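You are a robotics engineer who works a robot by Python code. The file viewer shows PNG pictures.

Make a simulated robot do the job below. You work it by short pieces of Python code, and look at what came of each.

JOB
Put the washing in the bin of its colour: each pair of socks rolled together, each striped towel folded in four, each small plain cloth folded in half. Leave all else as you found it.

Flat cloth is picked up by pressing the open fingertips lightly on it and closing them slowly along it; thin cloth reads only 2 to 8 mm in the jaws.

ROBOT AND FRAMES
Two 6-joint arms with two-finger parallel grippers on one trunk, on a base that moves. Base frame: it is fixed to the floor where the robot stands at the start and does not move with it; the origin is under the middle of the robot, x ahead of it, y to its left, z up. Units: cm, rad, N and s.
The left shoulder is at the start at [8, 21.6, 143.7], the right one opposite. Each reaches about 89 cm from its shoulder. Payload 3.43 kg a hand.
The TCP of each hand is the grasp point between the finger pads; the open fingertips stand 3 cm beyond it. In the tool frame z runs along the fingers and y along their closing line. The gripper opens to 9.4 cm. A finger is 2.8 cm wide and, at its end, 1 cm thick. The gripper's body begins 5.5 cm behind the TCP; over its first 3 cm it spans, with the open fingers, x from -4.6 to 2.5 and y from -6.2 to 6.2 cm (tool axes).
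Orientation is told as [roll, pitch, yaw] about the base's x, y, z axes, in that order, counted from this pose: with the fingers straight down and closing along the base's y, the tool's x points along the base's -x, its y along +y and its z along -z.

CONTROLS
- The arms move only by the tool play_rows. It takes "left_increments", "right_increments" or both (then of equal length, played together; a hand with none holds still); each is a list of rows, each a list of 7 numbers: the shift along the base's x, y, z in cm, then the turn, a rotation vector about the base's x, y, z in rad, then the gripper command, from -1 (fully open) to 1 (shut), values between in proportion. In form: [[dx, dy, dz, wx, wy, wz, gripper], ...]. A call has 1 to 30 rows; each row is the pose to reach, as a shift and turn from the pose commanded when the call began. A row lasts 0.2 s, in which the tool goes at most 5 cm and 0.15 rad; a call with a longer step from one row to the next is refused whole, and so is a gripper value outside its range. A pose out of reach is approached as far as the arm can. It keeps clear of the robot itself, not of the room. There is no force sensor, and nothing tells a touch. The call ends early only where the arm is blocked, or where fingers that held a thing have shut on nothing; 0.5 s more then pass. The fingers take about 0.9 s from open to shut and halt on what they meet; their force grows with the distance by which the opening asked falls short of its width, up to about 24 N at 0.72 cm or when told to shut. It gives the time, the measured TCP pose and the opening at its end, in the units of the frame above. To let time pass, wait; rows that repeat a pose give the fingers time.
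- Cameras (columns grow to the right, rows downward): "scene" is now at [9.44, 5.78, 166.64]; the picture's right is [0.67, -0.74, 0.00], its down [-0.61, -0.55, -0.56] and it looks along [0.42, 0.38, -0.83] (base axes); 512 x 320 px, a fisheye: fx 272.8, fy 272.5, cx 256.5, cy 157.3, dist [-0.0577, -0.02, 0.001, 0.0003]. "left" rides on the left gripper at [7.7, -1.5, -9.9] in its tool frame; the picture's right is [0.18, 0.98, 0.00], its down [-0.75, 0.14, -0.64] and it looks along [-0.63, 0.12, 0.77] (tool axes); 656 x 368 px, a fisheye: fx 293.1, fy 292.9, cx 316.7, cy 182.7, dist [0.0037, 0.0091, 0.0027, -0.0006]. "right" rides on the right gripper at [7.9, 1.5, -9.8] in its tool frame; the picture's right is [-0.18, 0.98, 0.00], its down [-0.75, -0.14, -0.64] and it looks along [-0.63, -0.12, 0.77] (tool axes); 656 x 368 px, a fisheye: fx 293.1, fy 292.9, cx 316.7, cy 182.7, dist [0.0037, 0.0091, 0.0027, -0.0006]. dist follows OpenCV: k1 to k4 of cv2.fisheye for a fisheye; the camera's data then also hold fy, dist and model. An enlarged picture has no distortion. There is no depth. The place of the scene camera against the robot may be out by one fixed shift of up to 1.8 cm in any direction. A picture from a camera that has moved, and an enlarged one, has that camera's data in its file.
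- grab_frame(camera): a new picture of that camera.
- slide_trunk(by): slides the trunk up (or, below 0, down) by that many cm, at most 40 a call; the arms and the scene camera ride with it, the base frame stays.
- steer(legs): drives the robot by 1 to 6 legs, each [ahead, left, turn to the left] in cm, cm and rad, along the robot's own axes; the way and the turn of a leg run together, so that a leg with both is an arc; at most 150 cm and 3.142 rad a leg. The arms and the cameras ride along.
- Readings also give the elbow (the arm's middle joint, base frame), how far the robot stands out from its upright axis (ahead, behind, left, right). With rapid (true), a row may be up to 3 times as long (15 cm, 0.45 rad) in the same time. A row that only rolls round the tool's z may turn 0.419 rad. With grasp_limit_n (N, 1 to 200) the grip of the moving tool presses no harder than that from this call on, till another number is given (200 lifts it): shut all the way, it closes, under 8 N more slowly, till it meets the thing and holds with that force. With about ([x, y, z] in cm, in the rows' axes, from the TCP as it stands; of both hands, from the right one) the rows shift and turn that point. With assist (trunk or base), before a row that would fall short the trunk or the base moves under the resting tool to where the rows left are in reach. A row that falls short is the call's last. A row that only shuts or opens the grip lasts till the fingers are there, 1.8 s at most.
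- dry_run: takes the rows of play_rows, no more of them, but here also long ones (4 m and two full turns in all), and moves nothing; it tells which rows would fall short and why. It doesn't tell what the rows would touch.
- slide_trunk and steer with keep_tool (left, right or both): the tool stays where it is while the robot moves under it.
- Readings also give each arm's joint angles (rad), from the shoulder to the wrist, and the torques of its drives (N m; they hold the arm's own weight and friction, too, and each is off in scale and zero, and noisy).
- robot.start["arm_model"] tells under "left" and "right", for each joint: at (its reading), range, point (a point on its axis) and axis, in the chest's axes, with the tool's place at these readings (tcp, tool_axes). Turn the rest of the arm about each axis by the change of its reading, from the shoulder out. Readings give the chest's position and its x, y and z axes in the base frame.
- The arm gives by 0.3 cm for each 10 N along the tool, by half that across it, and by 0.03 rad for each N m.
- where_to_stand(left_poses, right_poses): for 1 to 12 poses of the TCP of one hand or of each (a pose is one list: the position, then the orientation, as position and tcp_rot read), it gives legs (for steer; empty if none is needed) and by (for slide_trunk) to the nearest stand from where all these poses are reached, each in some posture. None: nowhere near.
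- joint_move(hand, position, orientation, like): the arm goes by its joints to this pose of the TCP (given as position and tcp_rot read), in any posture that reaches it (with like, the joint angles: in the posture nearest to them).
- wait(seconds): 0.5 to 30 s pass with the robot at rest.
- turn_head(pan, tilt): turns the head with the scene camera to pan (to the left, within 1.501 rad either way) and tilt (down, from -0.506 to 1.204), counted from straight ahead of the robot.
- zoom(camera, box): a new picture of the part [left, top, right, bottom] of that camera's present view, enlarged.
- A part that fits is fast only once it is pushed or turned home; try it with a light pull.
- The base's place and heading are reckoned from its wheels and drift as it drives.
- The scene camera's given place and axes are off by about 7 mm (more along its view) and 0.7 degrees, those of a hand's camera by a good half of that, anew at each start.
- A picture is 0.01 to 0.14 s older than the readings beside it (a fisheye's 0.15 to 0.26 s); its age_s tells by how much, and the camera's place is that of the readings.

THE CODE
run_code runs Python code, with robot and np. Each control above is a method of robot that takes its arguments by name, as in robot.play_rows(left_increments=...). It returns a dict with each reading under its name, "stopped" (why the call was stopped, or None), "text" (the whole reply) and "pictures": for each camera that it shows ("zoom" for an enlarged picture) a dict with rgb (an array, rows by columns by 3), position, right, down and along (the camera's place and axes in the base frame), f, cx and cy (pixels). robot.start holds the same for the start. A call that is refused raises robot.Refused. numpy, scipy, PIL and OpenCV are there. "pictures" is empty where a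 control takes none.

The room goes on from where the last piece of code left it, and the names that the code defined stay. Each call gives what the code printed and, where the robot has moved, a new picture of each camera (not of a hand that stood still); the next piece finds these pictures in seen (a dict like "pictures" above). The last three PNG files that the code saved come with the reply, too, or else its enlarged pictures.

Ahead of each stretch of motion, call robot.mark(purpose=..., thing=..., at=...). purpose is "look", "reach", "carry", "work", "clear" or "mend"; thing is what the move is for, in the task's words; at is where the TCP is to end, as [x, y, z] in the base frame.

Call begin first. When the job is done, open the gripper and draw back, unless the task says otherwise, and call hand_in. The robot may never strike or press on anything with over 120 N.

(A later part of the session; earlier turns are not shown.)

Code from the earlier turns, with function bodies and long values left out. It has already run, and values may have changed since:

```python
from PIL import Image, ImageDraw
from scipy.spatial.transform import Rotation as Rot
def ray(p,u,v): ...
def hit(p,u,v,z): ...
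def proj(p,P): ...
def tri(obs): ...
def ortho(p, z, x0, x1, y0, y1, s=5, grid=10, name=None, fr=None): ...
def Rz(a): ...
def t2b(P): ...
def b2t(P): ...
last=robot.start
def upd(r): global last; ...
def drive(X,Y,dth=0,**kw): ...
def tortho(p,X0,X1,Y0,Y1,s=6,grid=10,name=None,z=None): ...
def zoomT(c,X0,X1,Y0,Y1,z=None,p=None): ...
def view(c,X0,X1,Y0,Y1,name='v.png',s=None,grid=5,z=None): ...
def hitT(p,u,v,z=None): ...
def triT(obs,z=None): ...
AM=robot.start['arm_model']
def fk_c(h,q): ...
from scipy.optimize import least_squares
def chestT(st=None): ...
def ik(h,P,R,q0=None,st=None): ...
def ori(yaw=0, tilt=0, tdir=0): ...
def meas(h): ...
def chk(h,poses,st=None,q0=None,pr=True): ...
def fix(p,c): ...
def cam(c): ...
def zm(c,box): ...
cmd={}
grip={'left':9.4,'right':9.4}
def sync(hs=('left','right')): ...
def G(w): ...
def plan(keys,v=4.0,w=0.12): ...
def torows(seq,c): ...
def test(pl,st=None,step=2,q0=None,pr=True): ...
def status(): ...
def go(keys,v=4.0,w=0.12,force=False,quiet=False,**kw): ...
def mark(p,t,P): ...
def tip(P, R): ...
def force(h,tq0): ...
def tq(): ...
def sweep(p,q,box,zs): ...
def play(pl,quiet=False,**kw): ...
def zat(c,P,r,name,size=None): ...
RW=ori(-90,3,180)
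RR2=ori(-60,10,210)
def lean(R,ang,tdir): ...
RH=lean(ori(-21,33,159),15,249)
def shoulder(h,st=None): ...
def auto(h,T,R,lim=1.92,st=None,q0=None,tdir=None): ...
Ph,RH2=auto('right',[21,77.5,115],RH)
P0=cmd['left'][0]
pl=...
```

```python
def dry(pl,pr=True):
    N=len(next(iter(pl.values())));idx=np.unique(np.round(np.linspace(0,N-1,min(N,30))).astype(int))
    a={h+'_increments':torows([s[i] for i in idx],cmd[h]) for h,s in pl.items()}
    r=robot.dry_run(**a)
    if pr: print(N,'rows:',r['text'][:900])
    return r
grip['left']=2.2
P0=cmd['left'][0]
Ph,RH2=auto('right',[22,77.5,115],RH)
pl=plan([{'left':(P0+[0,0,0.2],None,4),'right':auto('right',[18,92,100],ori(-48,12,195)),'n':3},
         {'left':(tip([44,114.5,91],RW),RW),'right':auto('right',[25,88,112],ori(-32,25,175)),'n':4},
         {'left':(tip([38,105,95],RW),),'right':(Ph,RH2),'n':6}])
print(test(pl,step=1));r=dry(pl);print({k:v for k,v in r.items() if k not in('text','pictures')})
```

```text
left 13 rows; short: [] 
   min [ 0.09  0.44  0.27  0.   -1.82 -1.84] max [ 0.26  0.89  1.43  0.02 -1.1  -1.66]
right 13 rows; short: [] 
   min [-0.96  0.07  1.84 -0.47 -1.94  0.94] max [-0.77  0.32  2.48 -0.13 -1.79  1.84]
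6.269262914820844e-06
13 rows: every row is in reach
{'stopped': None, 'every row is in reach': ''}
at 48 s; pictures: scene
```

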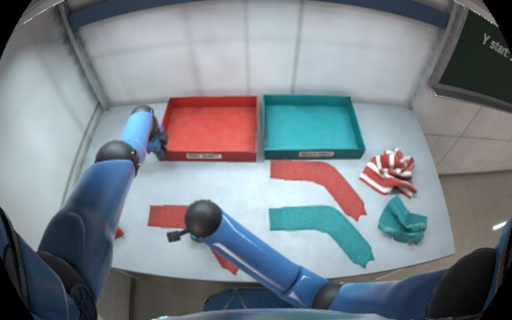

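```python
def go(keys,v=4.0,w=0.12,quiet=False,**kw):
    pl=plan(keys,v,w) if isinstance(keys,list) else keys
    r=dry(pl,pr=False)
    if 'every row is in reach' not in r['text']:
        print(r['text']);test(pl);raise Exception('not played')
    return play(pl,quiet=quiet,**kw)
go(pl)
upd(robot.wait(seconds=0.8))
zat('scene',[20,77,100],70,'a.png',900)
Image.fromarray(zm('right',[150,0,500,250])['rgb']).save('b.png')
Image.fromarray(zm('left',[0,100,300,368])['rgb']).save('c.png')
```

```text
left at [ 37.88 104.99  97.99] err [ 0.04 -0.01 -0.01] rot err 0.006 w 4.04 tq [0.81, 16.2, 6.91, 0.12, 0.03, -0.11]
right at [ 19.92  77.35 117.18] err [-0.04  0.03 -0.01] rot err 0.001 w 0.43 tq [-0.26, 8.86, 6.59, -0.43, 0.94, -0.03]
chest [-21.14  78.89 143.77] clock 51.2
at 53 s; pictures: scene, right, left, a.png, b.png, c.png
```

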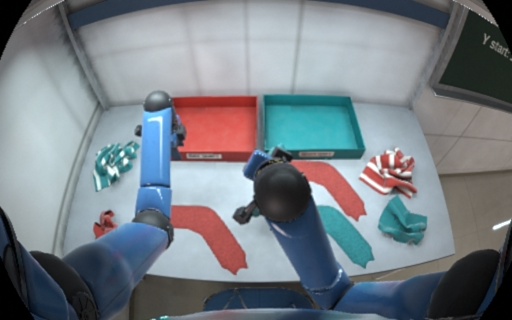

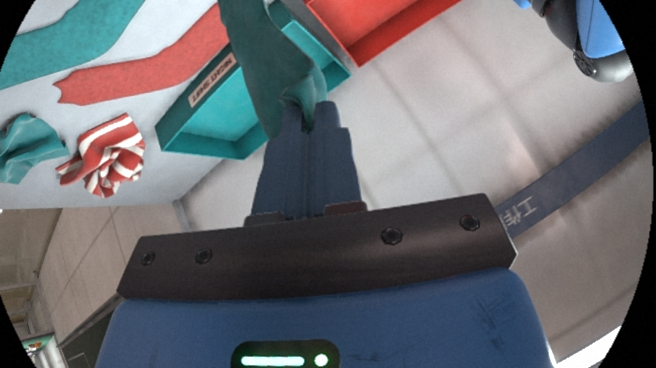

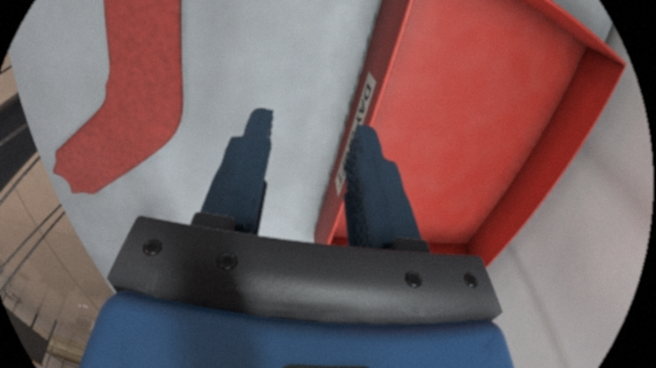

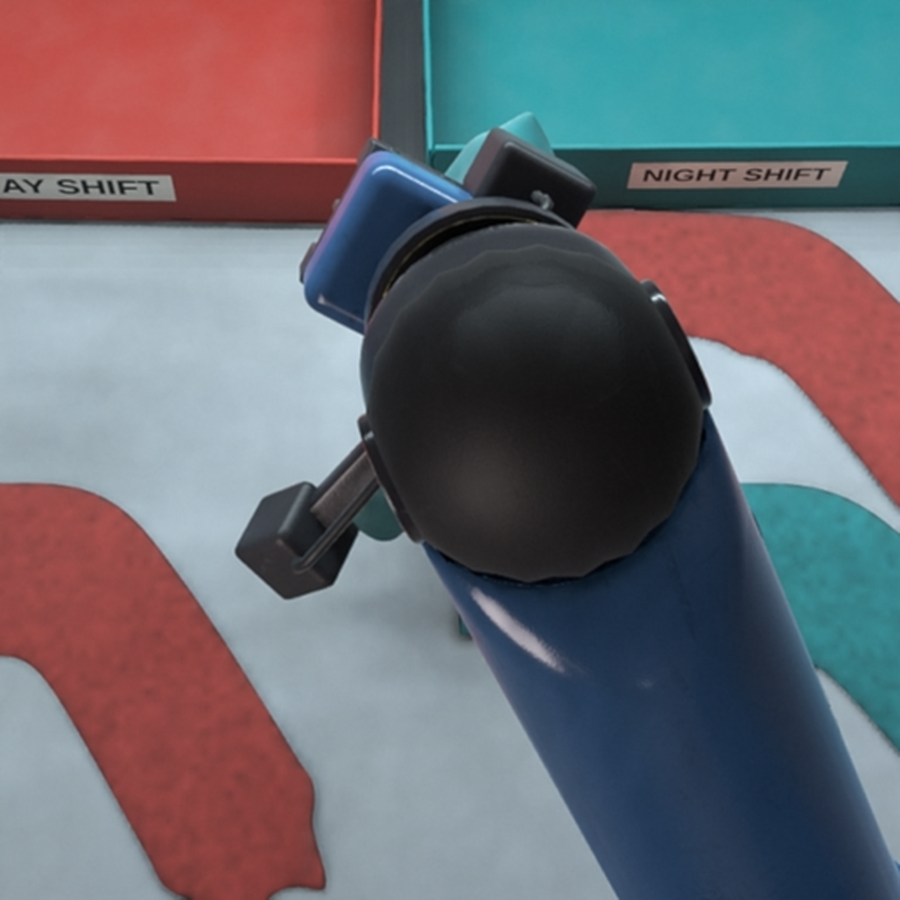

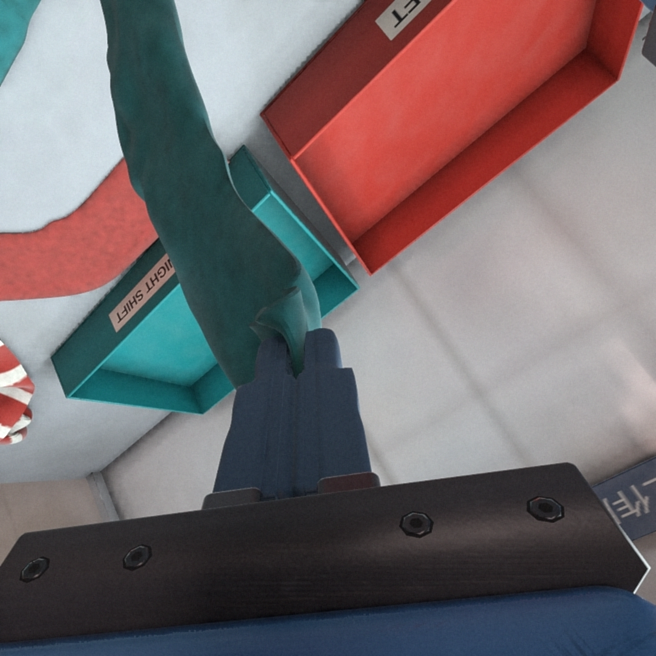

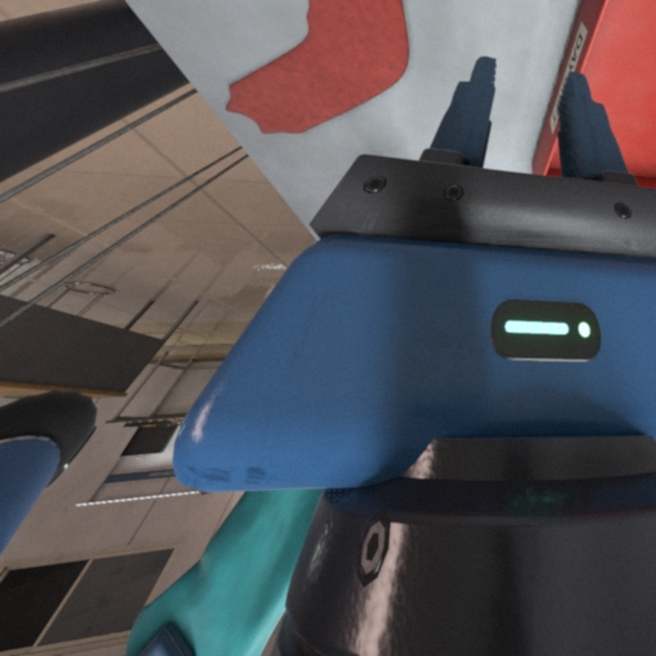

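```python
q=zm('right',[0,0,330,200]);Image.fromarray(q['rgb']).resize((1000,1000),Image.LANCZOS).save('a.png')
print(q['f'],q['cx'],q['cy'],b2t(q['position']))
print(proj(q,[t2b([22,77.5,z]) for z in (115,105,95,85,80)])*1000/656)
tortho(q,0,45,50,95,s=18,grid=5,name='b.png')
```

```text
292.5 627.2 627.2 [  8.52  81.81 120.35]
[[955.05 895.6 ]
 [837.09 684.82]
 [747.74 525.15]
 [677.71 400.01]
 [648.08 347.06]]
at 56 s; pictures: a.png, b.png
```

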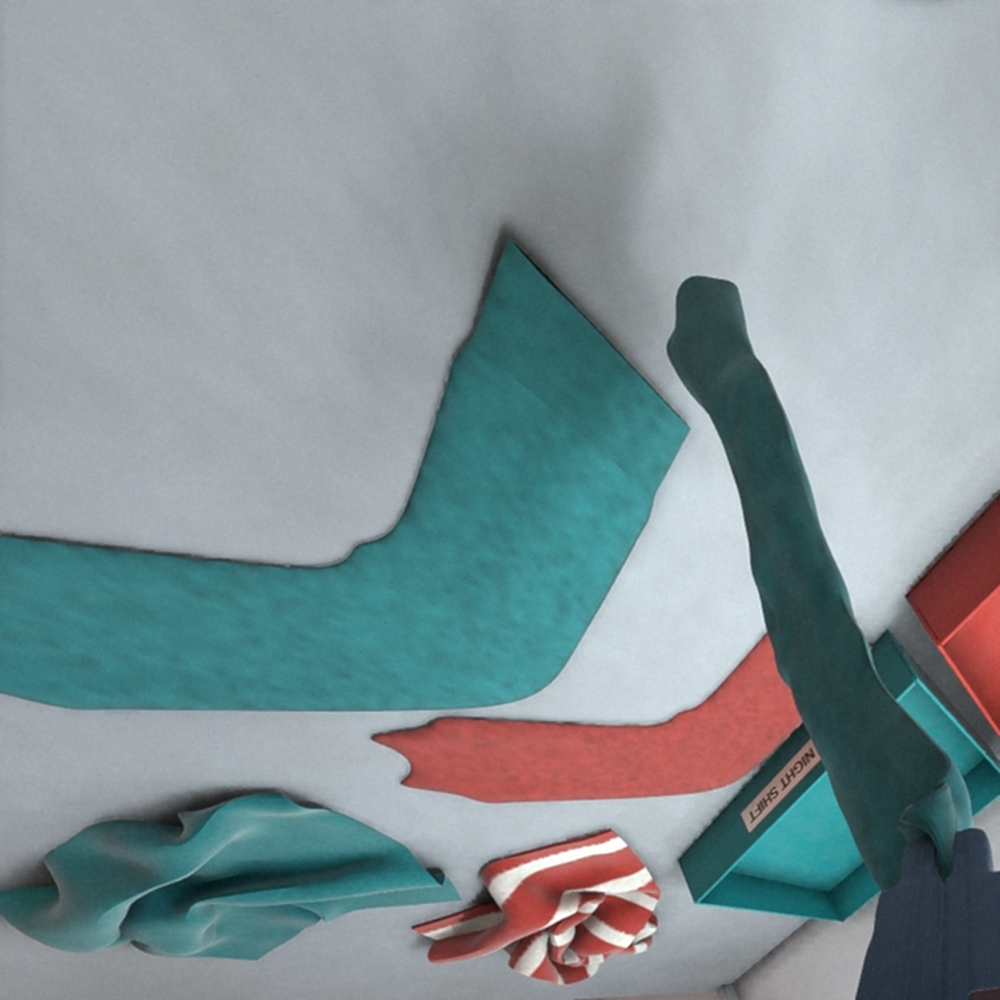

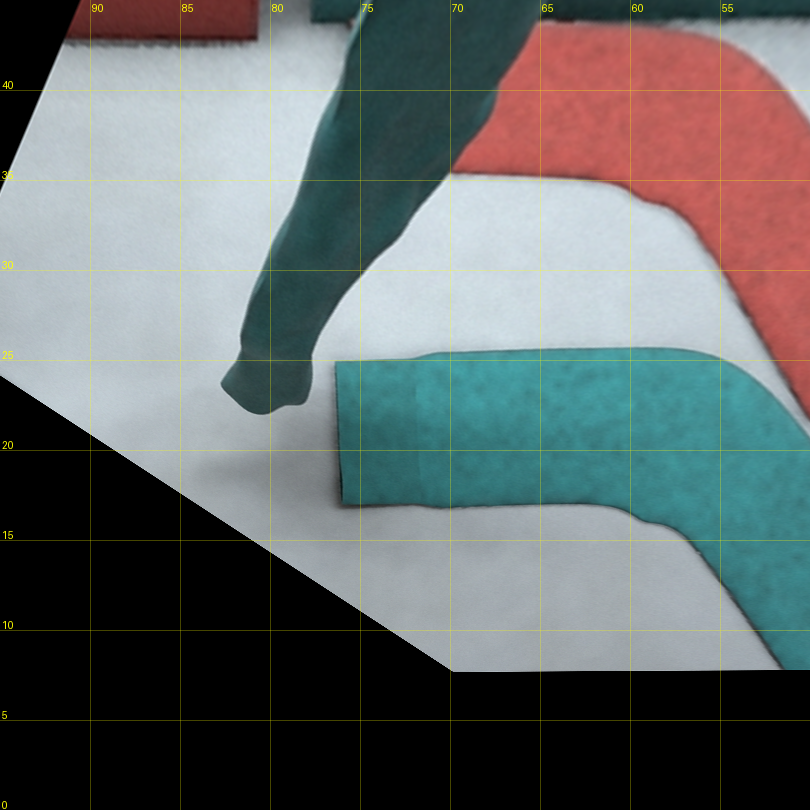

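```python
mark('carry','teal sock',[9.5,47.3,84.5])
A=np.array([21.5,74,109.5]);B=np.array([10.3,48.4,82.0])
RE=ori(-55)
from scipy.spatial.transform import Slerp
def rmix(Ra,Rb,t): return Slerp([0,1],Rot.from_matrix(np.array([Ra,Rb])))(t).as_matrix()
keys=[{'right':auto('right',A,RH)}]
for t in (1/3,2/3,1):
    keys.append({'right':auto('right',A+(B-A)*t+np.array([2,0,0])*np.sin(np.pi*t),rmix(RH,RE,t))})
go(keys,v=2.5)
q=view('scene',-2,36,36,90,'a.png',grid=5,z=80.5)
Image.fromarray(zm('right',[0,0,656,368])['rgb']).save('b.png')
```

```text
left at [ 37.87 104.99  98.02] err [ 0.02 -0.01  0.02] rot err 0.005 w 4.04 tq [0.43, 15.82, 7.13, 0.02, 0.04, -0.07]
right at [10.16 48.42 84.97] err [-0.14  0.02 -0.03] rot err 0.001 w 0.42 tq [-0.2, 3.68, 9.34, -0.09, -0.17, -0.01]
chest [-21.19  78.84 143.77] clock 60.0
at 61 s; pictures: scene, right, a.png, b.png
```

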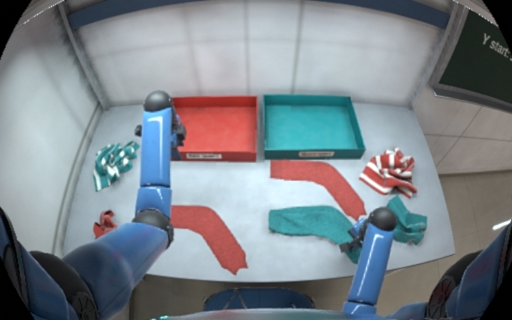

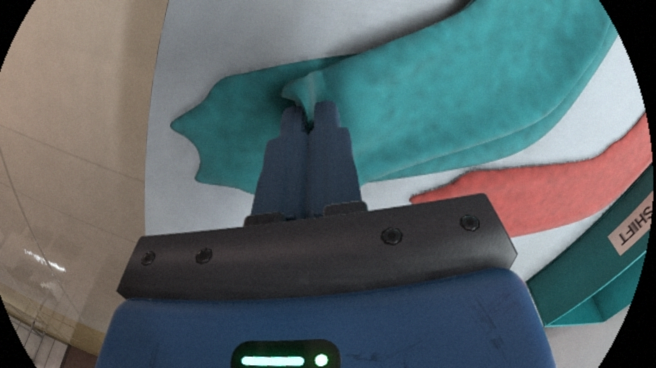

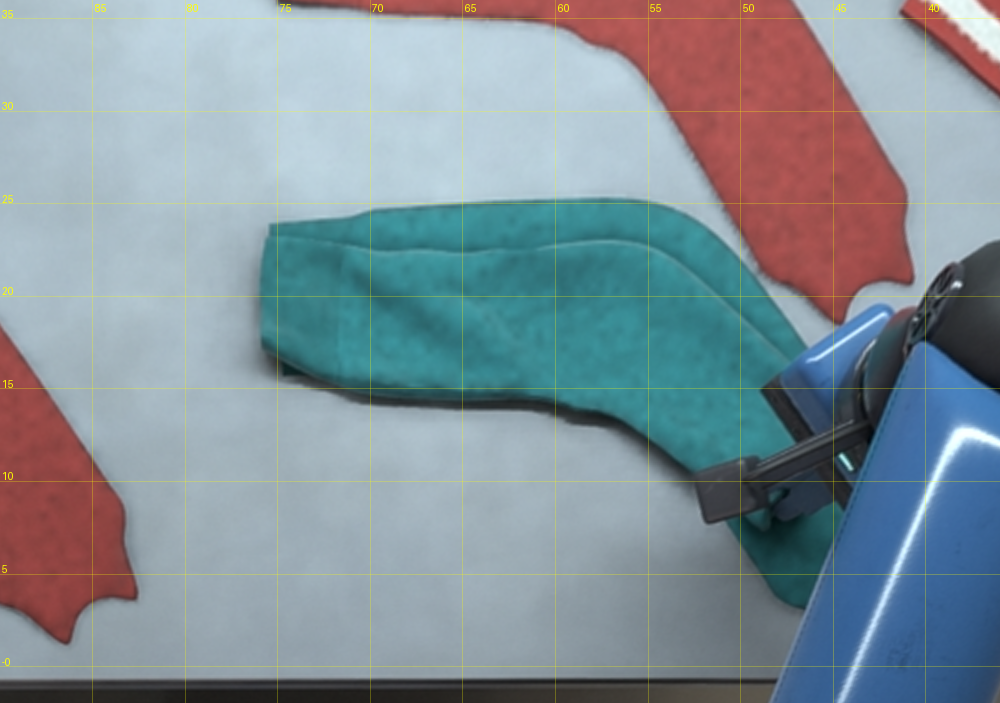

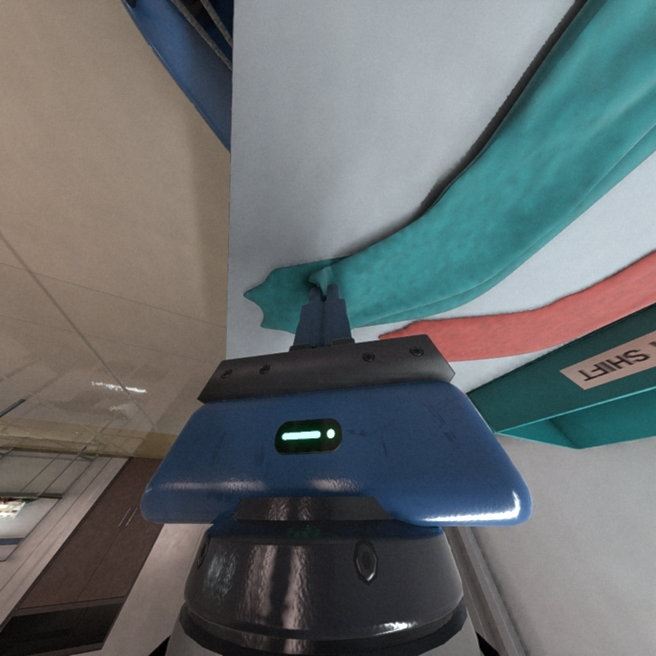

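```python
fd=np.array([0.81,0.58,0])
mark('clear','teal sock',[7,46,92])
B=np.array([10.3,48.2,80.7])
go([{'right':(tip(B,RE),RE),'n':2},{'right':(tip(B-2.9*fd,RE),RE,6.2),'n':6},{'n':1},{'right':(tip(B-4.5*fd+[0,0,5],RE),RE,6.2),'n':3}])
q=view('scene',-2,36,36,90,'a.png',grid=5,z=80.5)
q=view('right',-4,22,36,62,'b.png',grid=2,z=80.5)
```

```text
right hand would fall short: row 11, 12 (row 11: the arm would meet the robot's body; short by 0.9 cm and 0.0 rad; no clear posture reaches the last pose from here; it does with the base 0.0 cm ahead and 10.0 to the left; it does with the tool turned by [-0.192, 0.175, 0.0] rad about the base axes; with assist the robot looks for a place from which the rows are in reach)
right 12 rows; short: [] 
   min [ 0.36 -0.35  1.85 -0.   -1.71  0.43] max [ 0.53 -0.29  2.06 -0.   -1.56  0.6 ]
Traceback (most recent call last):
  File "code38", line 5, in <module>
    go([{'right':(tip(B,RE),RE),'n':2},{'right':(tip(B-2.9*fd,RE),RE,6.2),'n':6},{'n':1},{'right':(tip(B-4.5*fd+[0,0,5],RE),RE,6.2),'n':3}])
    ~~^^^^^^^^^^^^^^^^^^^^^^^^^^^^^^^^^^^^^^^^^^^^^^^^^^^^^^^^^^^^^^^^^^^^^^^^^^^^^^^^^^^^^^^^^^^^^^^^^^^^^^^^^^^^^^^^^^^^^^^^^^^^^^^^^^^^^^
  File "code35", line 6, in go
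    print(r['text']);test(pl);raise Exception('not played')
                              ^^^^^^^^^^^^^^^^^^^^^^^^^^^^^
Exception: not played
at 61 s; pictures: scene
```

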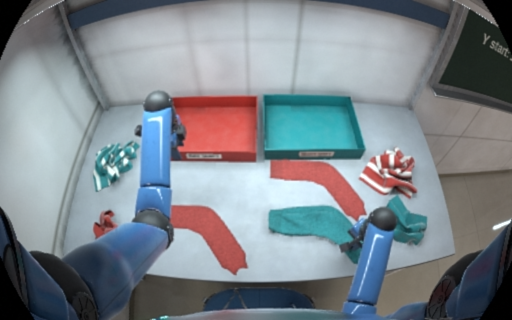

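```python
go([{'right':(tip(B,RE),RE),'n':2},{'right':(tip(B-2.9*fd,RE),RE,6.2),'n':6},{'n':1},{'right':(tip(B-2.6*fd+[0.5,0,5.5],RE),RE,6.2),'n':3}])
q=view('scene',-2,36,36,90,'a.png',grid=5,z=80.5)
q=view('right',-4,22,36,62,'b.png',grid=2,z=80.5)
def Rroll(d,t): return ori(d-90,t,d)
poses=[([4,43.5,80],Rroll(35.5,-10)),([14,50,83],Rroll(35.5,40)),([10,47.5,80],Rroll(35.5,-30)),([20,55,83],Rroll(35.5,40)),([20,58,80],Rroll(90,-30)),([20,76,83],Rroll(90,45))]
for h,sts in(('right',[(-30,79,143.7),(-30,65,143.7),(-36,79,143.7),(-30,79,150),(-30,90,143.7)]),('left',[(-30,50,143.7),(-30,40,143.7),(-24,55,143.7)])):
    for st in sts:
        print(st);q=None;o=[]
        for T,R in poses:
            q,e=ik(h,tip(T,R),R,q,st);o.append('%.1f q1 %.2f q2 %.2f q6 %.2f'%(e,q[0],q[1],q[5]))
        print(h,o)
```

```text
left at [ 37.88 104.98  98.02] err [ 0.03 -0.02  0.02] rot err 0.007 w 4.04 tq [0.35, 15.78, 7.41, 0.03, 0.02, -0.04]
right at [ 8.61 46.67 89.22] err [-0.09 -0.03  0.02] rot err 0.005 w 6.17 tq [0.56, 3.75, 8.68, -0.05, -0.05, -0.09]
chest [-21.17  78.84 143.76] clock 67.8
(-30, 79, 143.7)
right ['0.0 q1 0.62 q2 -0.20 q6 -1.49', '0.0 q1 -0.03 q2 0.43 q6 -1.91', '0.0 q1 0.64 q2 -0.19 q6 -1.32', '0.8 q1 -0.12 q2 0.81 q6 -1.64', '0.0 q1 0.26 q2 0.26 q6 -1.54', '1.6 q1 -0.70 q2 0.79 q6 -1.55']
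(-30, 65, 143.7)
right ['0.0 q1 0.10 q2 -0.34 q6 -1.39', '0.0 q1 -0.31 q2 0.54 q6 -1.92', '0.0 q1 0.12 q2 -0.33 q6 -1.07', '3.0 q1 -0.36 q2 0.83 q6 -1.67', '0.0 q1 -0.07 q2 0.22 q6 -1.40', '8.2 q1 -0.86 q2 0.87 q6 -1.57']
(-36, 79, 143.7)
right ['0.0 q1 0.52 q2 -0.07 q6 -1.48', '0.6 q1 -0.02 q2 0.80 q6 -1.61', '0.0 q1 0.53 q2 -0.05 q6 -1.27', '4.8 q1 -0.10 q2 0.85 q6 -1.61', '0.0 q1 0.23 q2 0.48 q6 -1.42', '4.7 q1 -0.63 q2 0.83 q6 -1.49']
(-30, 79, 150)
right ['0.0 q1 0.62 q2 -0.16 q6 -1.30', '0.4 q1 -0.03 q2 0.68 q6 -1.50', '0.0 q1 0.64 q2 -0.13 q6 -1.15', '4.2 q1 -0.12 q2 0.73 q6 -1.51', '0.0 q1 0.26 q2 0.37 q6 -1.30', '5.0 q1 -0.69 q2 0.72 q6 -1.43']
(-30, 90, 143.7)
right ['0.0 q1 0.88 q2 0.00 q6 -1.54', '0.0 q1 0.20 q2 0.47 q6 -1.79', '0.0 q1 0.89 q2 0.02 q6 -1.44', '0.7 q1 0.09 q2 0.80 q6 -1.58', '0.0 q1 0.49 q2 0.41 q6 -1.58', '0.0 q1 -0.52 q2 0.46 q6 -1.69']
(-30, 50, 143.7)
left ['0.0 q1 -0.93 q2 0.07 q6 -1.54', '0.0 q1 -0.26 q2 0.50 q6 -1.74', '0.0 q1 -0.94 q2 0.10 q6 -1.46', '0.9 q1 -0.14 q2 0.81 q6 -1.55', '0.0 q1 -0.54 q2 0.47 q6 -1.57', '0.0 q1 0.46 q2 0.40 q6 -1.69']
(-30, 40, 143.7)
left ['0.0 q1 -0.73 q2 -0.13 q6 -1.52', '0.0 q1 -0.06 q2 0.43 q6 -1.87', '0.0 q1 -0.75 q2 -0.12 q6 -1.38', '0.6 q1 0.04 q2 0.80 q6 -1.62', '0.0 q1 -0.35 q2 0.30 q6 -1.57', '0.0 q1 0.64 q2 0.75 q6 -1.55']
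(-24, 55, 143.7)
left ['0.0 q1 -1.13 q2 0.11 q6 -1.56', '0.0 q1 -0.40 q2 0.34 q6 -1.76', '0.0 q1 -1.14 q2 0.13 q6 -1.55', '0.0 q1 -0.26 q2 0.50 q6 -1.74', '0.0 q1 -0.70 q2 0.39 q6 -1.68', '0.0 q1 0.42 q2 0.14 q6 -1.74']
at 68 s; pictures: scene, right, a.png, b.png
```

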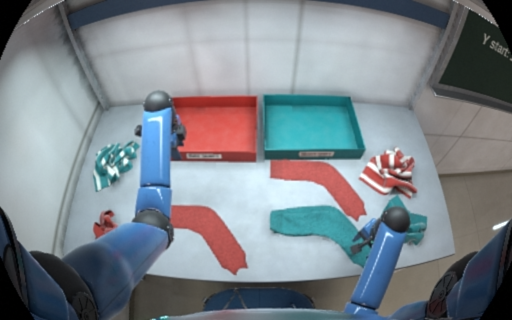

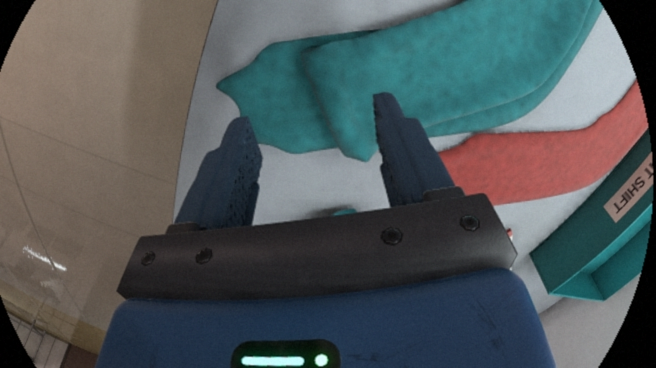

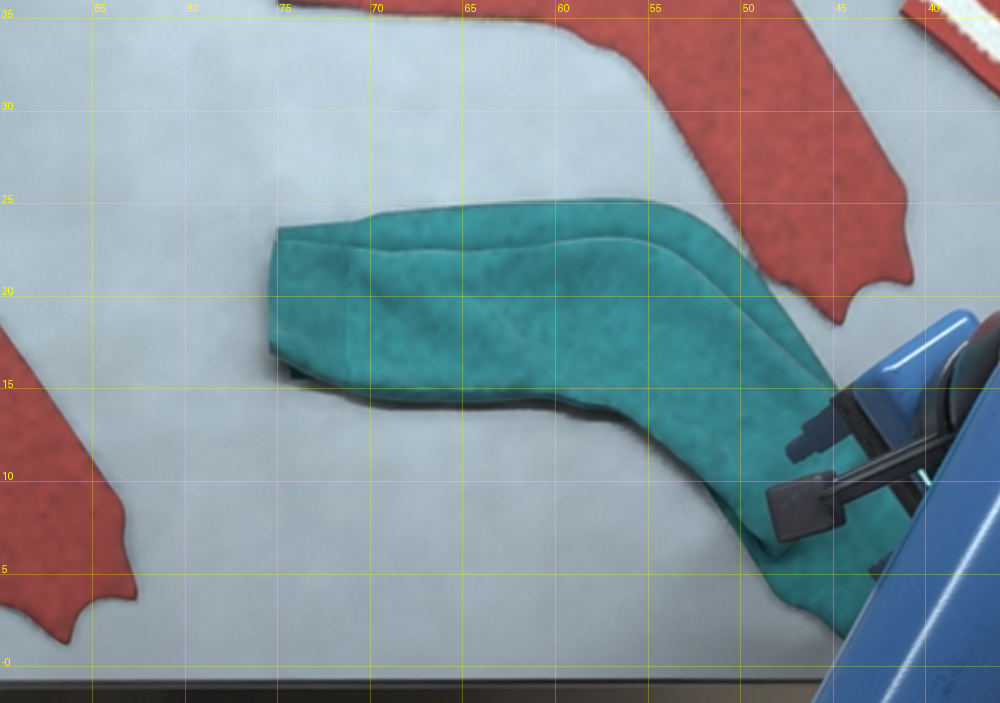

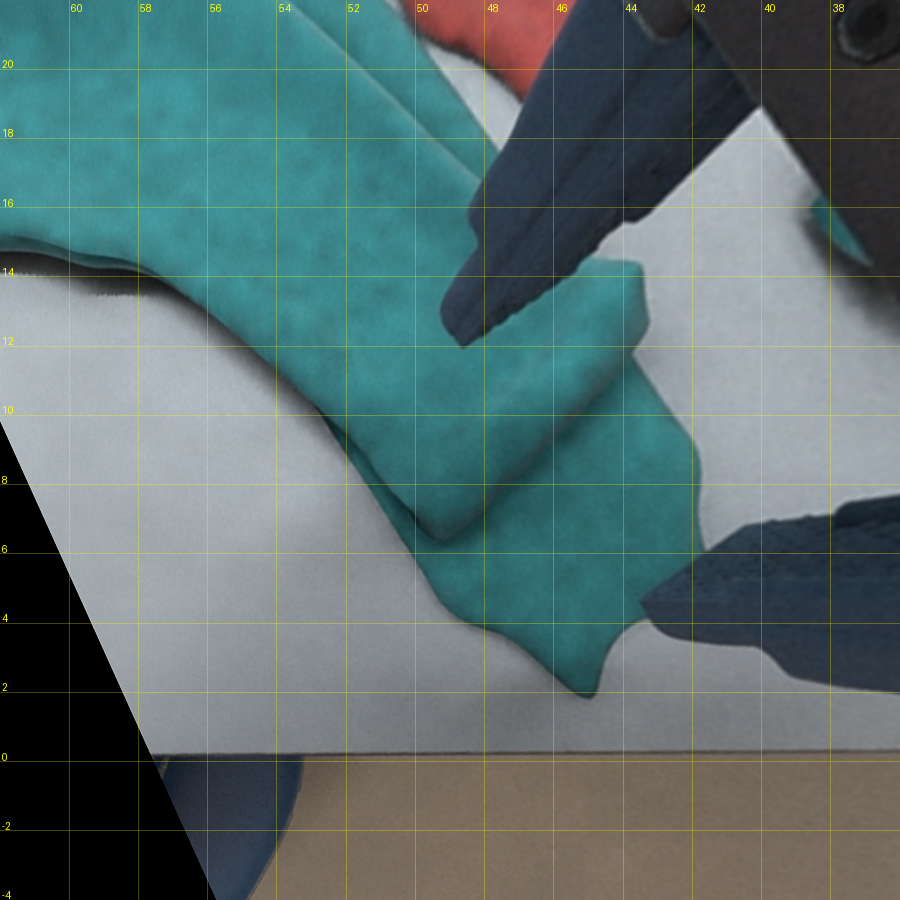

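```python
mark('reach','teal socks',[6,45,86])
def drive2(X,Y,keep=None,dth=0):
    kw={'keep_tool':keep} if keep else {}
    r=drive(X,Y,dth,**kw)
    upd(robot.wait(seconds=0.6)); sync(); status()
drive2(-25,87,keep='right')
q=view('right',-4,26,36,66,'b.png',grid=2,z=80.5)
q=view('scene',-4,26,36,80,'a.png',grid=2,z=80.5)
```

```text
left at [ 34.02 113.23  98.03] err [0. 0. 0.] rot err 0.000 w 4.04 tq [0.39, 15.58, 7.24, 0.02, 0.07, -0.05]
right at [ 8.7  46.58 89.22] err [0. 0. 0.] rot err 0.000 w 6.17 tq [0.07, 7.27, 9.07, -0.1, -0.1, -0.05]
chest [-25.05  87.18 143.77] clock 71.3
at 71 s; pictures: scene, left, b.png, a.png
```

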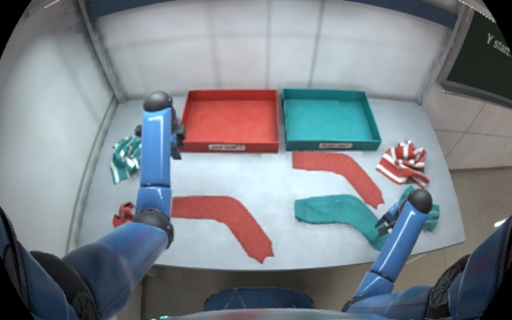

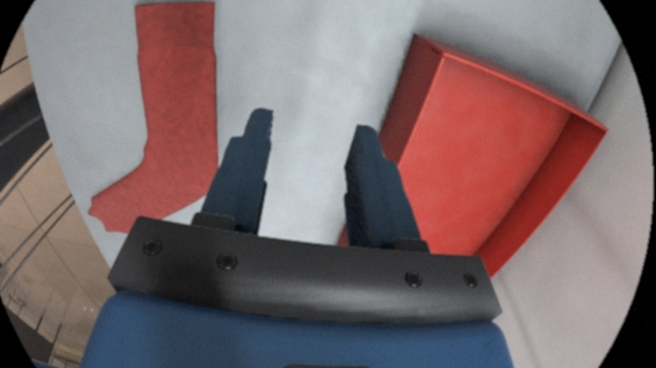

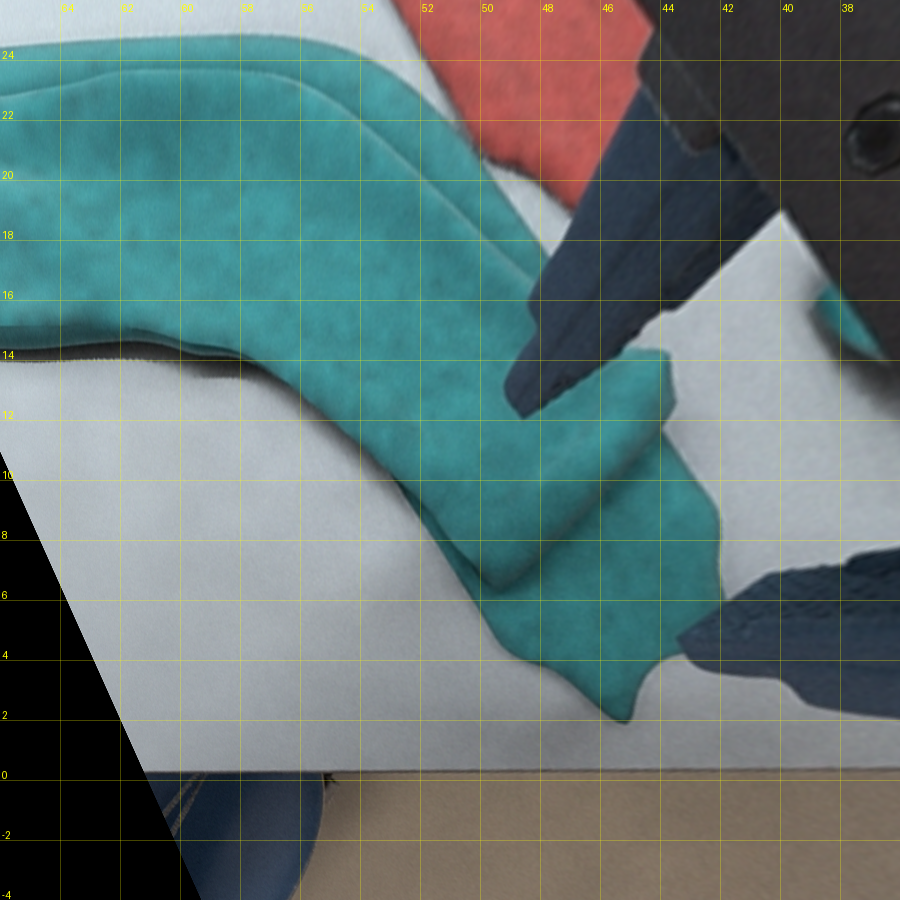

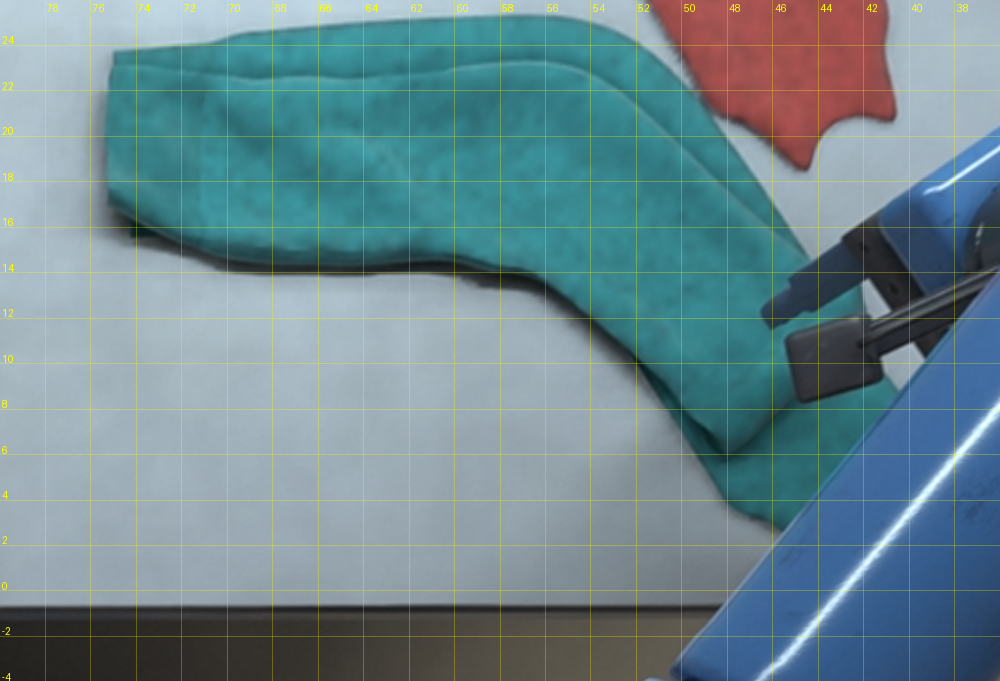

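```python
def fingerpts(h):
    P,R=meas(h);w=last[h+'_grip_width'];L=[]
    for s in(-1,1):
        y0=s*w/2;y1=s*(w/2+1)
        L.append([P+R@np.array(v) for v in([1.4,y0,0],[1.4,y0,3],[1.4,y1,3],[-1.4,y1,3],[-1.4,y0,3],[1.4,y0,3],[-1.4,y0,3],[-1.4,y0,0])])
    return L
def overlay(q,hs,name,size=900):
    im=Image.fromarray(q['rgb']);k=size/im.size[0];im=im.resize((size,size),Image.LANCZOS);im=Image.eval(im,lambda v:int(255*(v/255)**0.6));d=ImageDraw.Draw(im)
    for h in hs:
        for L in fingerpts(h):
            uv=(proj(q,[t2b(p) for p in L])+0.5)*k;d.line([tuple(x) for x in uv],fill=(255,255,0))
    im.save(name)
for h,nm in(('right','a.png'),('left','b.png')):
    P,R=meas(h);q=zat(h,P+2.5*R[:,2],90,None);overlay(q,[h],nm);print(q['f'])
P,R=meas('right');q=zat('scene',P+2*R[:,2],20,None);overlay(q,['right'],'c.png');print(q['f'])
```

```text
970.5
962.8
1910.0
at 71 s; pictures: a.png, b.png, c.png
```

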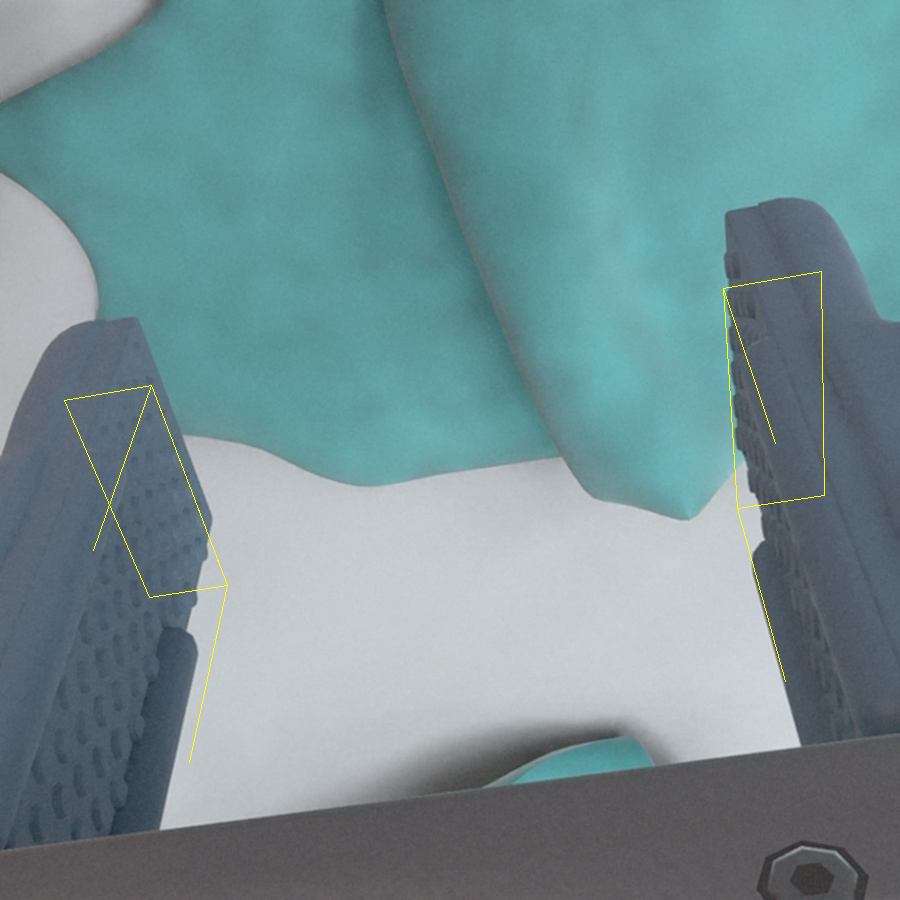

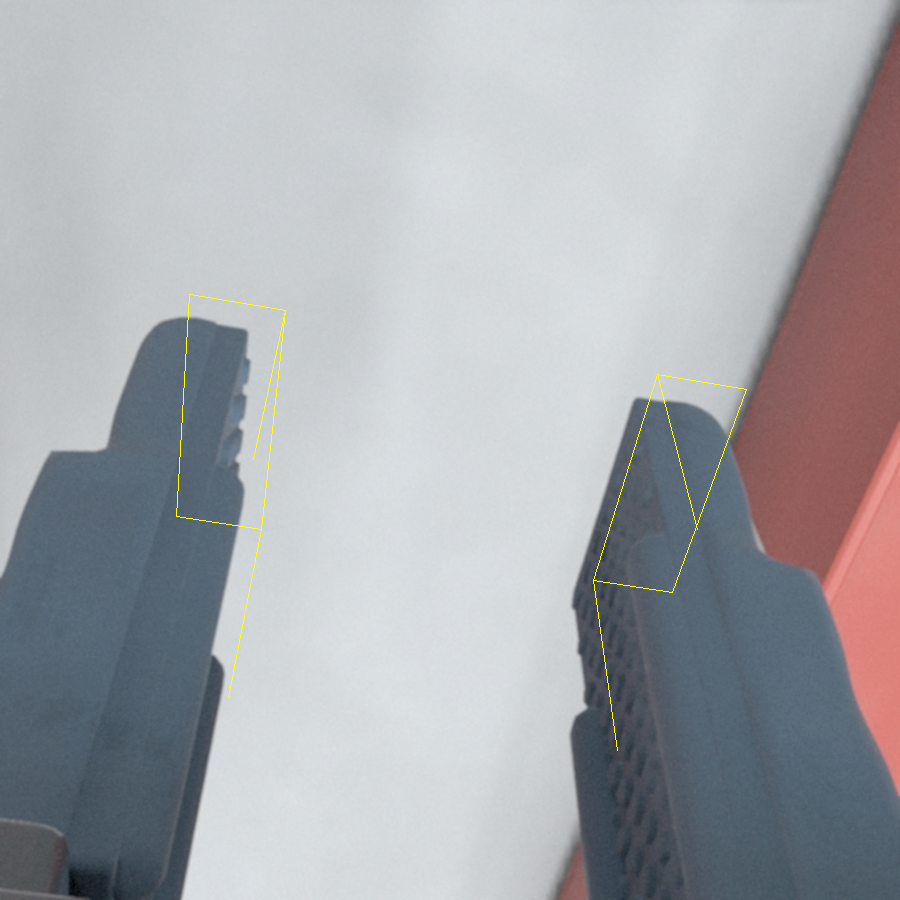

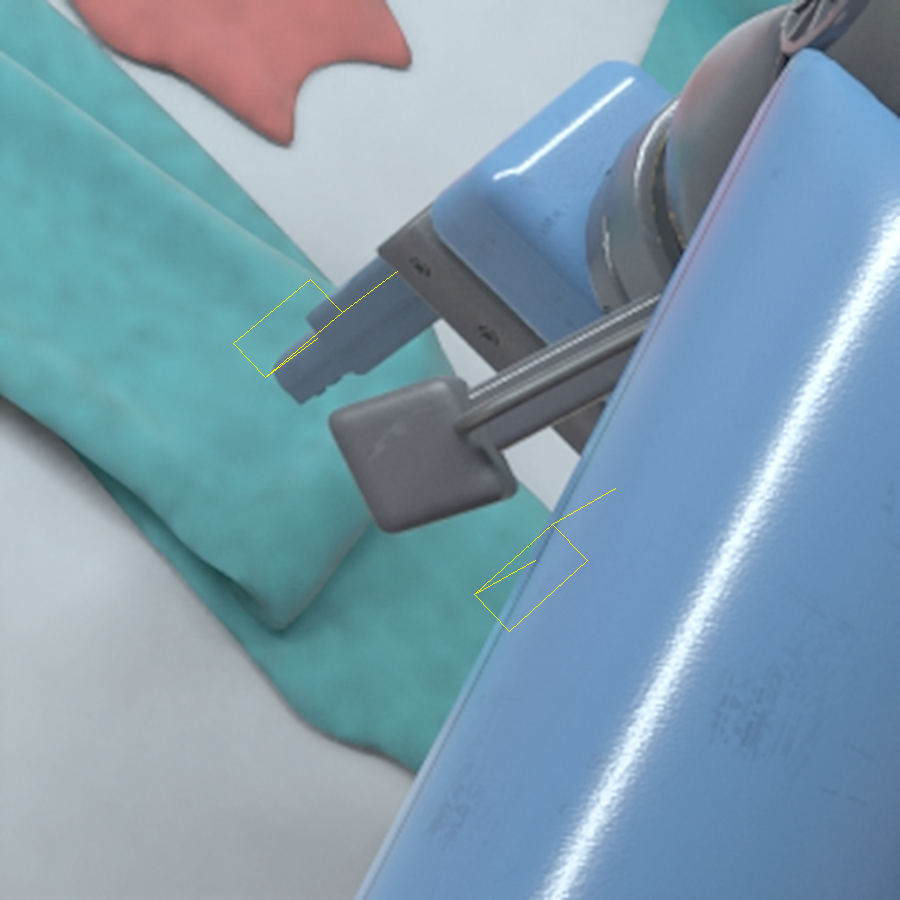

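```python
CAL={}
def applycal(p,x):
    p=dict(p);M=np.array([p['right'],p['down'],p['along']]).T
    p['position']=np.array(p['position'])+M@x[:3];M2=M@Rot.from_rotvec(x[3:6]).as_matrix()
    p['right'],p['down'],p['along']=M2.T;return p
obs={'right':[((1.4,-1),(137,317)),((-1.4,-1),(211,520)),((1.4,1),(726,211))],'left':[((1.4,-1),(247,331)),((1.4,1),(636,399)),((-1.4,1),(574,600))]}
for h in obs:
    P,R=meas(h);q=zat(h,P+2.5*R[:,2],90,None);w=last[h+'_grip_width'];k=900/q['rgb'].shape[0]
    pts=[t2b(P+R@np.array([x,s*(w/2+0.06),3])) for (x,s),_ in obs[h]];uv=np.array([o[1] for o in obs[h]])/k-0.5
    f=lambda x:np.r_[(proj(applycal(q,x),pts)-uv).ravel()/2.5,x[:3]/0.35,x[3:]/0.005]
    s=least_squares(f,np.zeros(6));CAL[h]=s.x;print(h,s.x[:3],np.degrees(s.x[3:]),s.fun[:6])
def fix(p,c):
    return applycal(p,CAL[c]) if c in CAL else dict(p)
# head camera raw against corrected hand cameras
a=tortho(zoomT('scene',8,50,92,124),8,50,92,124,s=20,grid=2,z=80.3)
b=tortho(zoomT('left',8,50,92,124),8,50,92,124,s=20,grid=2,z=80.3)
Image.fromarray(np.hstack([a,b])).save('a.png')
a=tortho(zoomT('scene',-2,28,38,66),-2,28,38,66,s=25,grid=2,z=80.3)
b=tortho(zoomT('right',-2,28,38,66),-2,28,38,66,s=25,grid=2,z=80.3)
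Image.fromarray(np.hstack([a,b])).save('b.png')
```

```text
right [0.07 0.7  0.14] [-0.17  0.06 -0.09] [-0.34 -0.72  0.88  1.06 -0.4  -0.01]
left [ 0.31 -0.25  0.11] [0.01 0.04 0.01] [ 0.43  0.14 -0.09 -0.62 -0.3   0.45]
at 71 s; pictures: a.png, b.png
```

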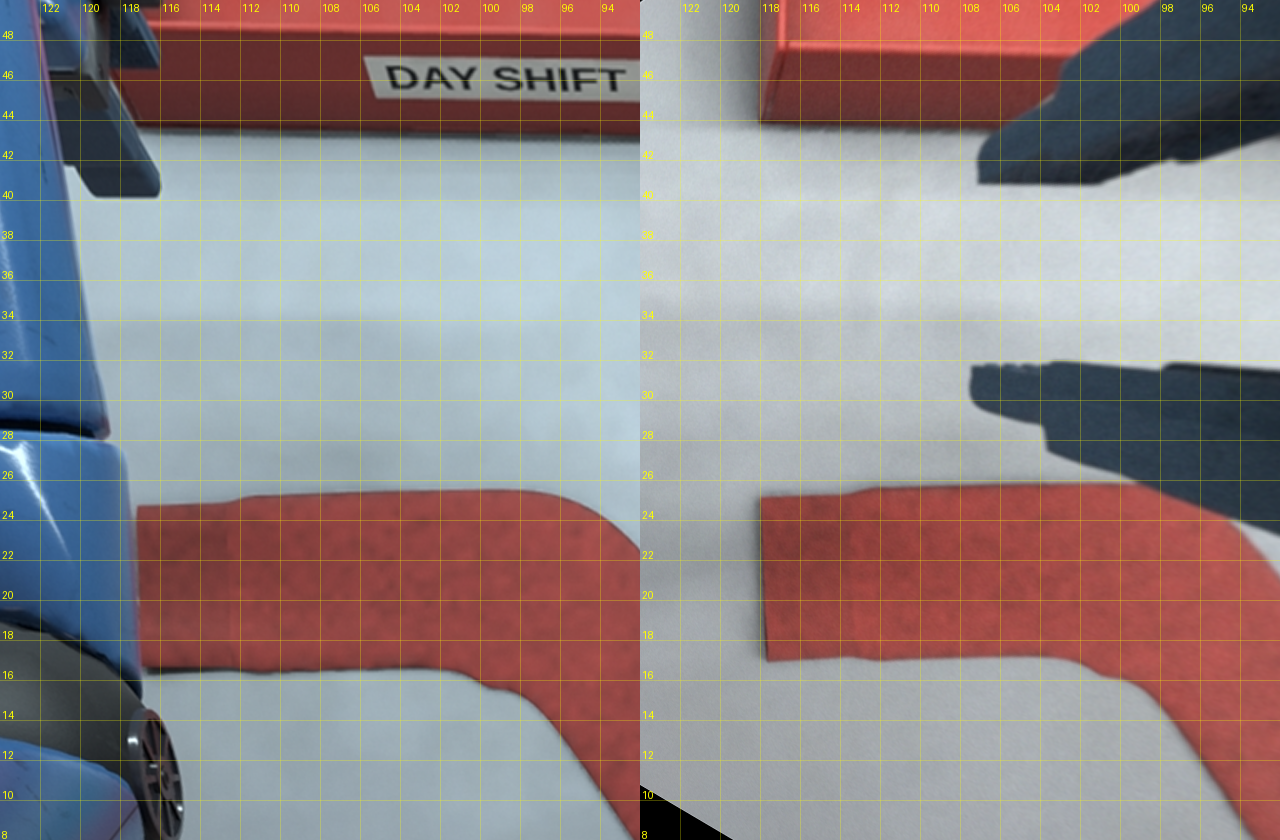

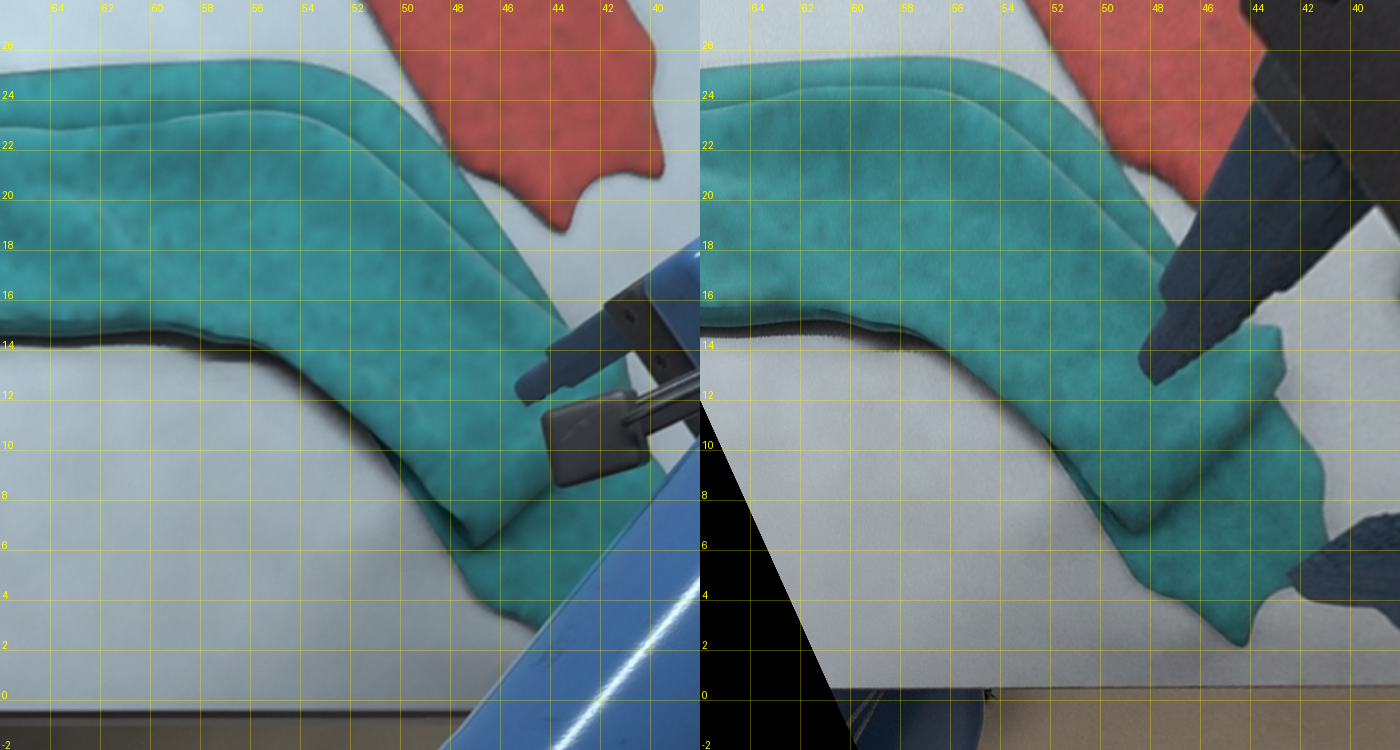

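```python
p=cam('scene')
pairs=[((24.7,117.15),(25.15,118.0)),((16.4,116.9),(17.0,117.65)),((15.6,99.6),(16.2,100.4)),((3.9,46.9),(4.6,48.3)),((21.3,47.6),(21.8,49.1)),((43.55,110),(43.75,110.8))]
uv=np.array([proj(p,t2b([*a,80.3]))[0] for a,b in pairs]);W=np.array([t2b([*b,80.3]) for a,b in pairs])
f=lambda x:np.r_[(proj(applycal(p,x),W)-uv).ravel()/0.6,x[:3]/1.0,x[3:]/0.008]
s=least_squares(f,np.zeros(6));CAL['scene']=s.x;print(s.x[:3],np.degrees(s.x[3:]),s.fun[:12])
def fingerov(c,h,name,r=20):
    P,R=meas(h);q=zat(c,P+2*R[:,2],r,None);overlay(q,[h],name,700)
fingerov('scene','right','a.png');fingerov('scene','left','b.png')
```

```text
[-0.56 -0.22  1.09] [ 0.03 -0.26  0.04] [-0.38  0.07  0.04 -0.31  0.36 -0.25 -0.   -0.03 -0.33  0.03  0.14  0.46]
at 71 s; pictures: a.png, b.png
```

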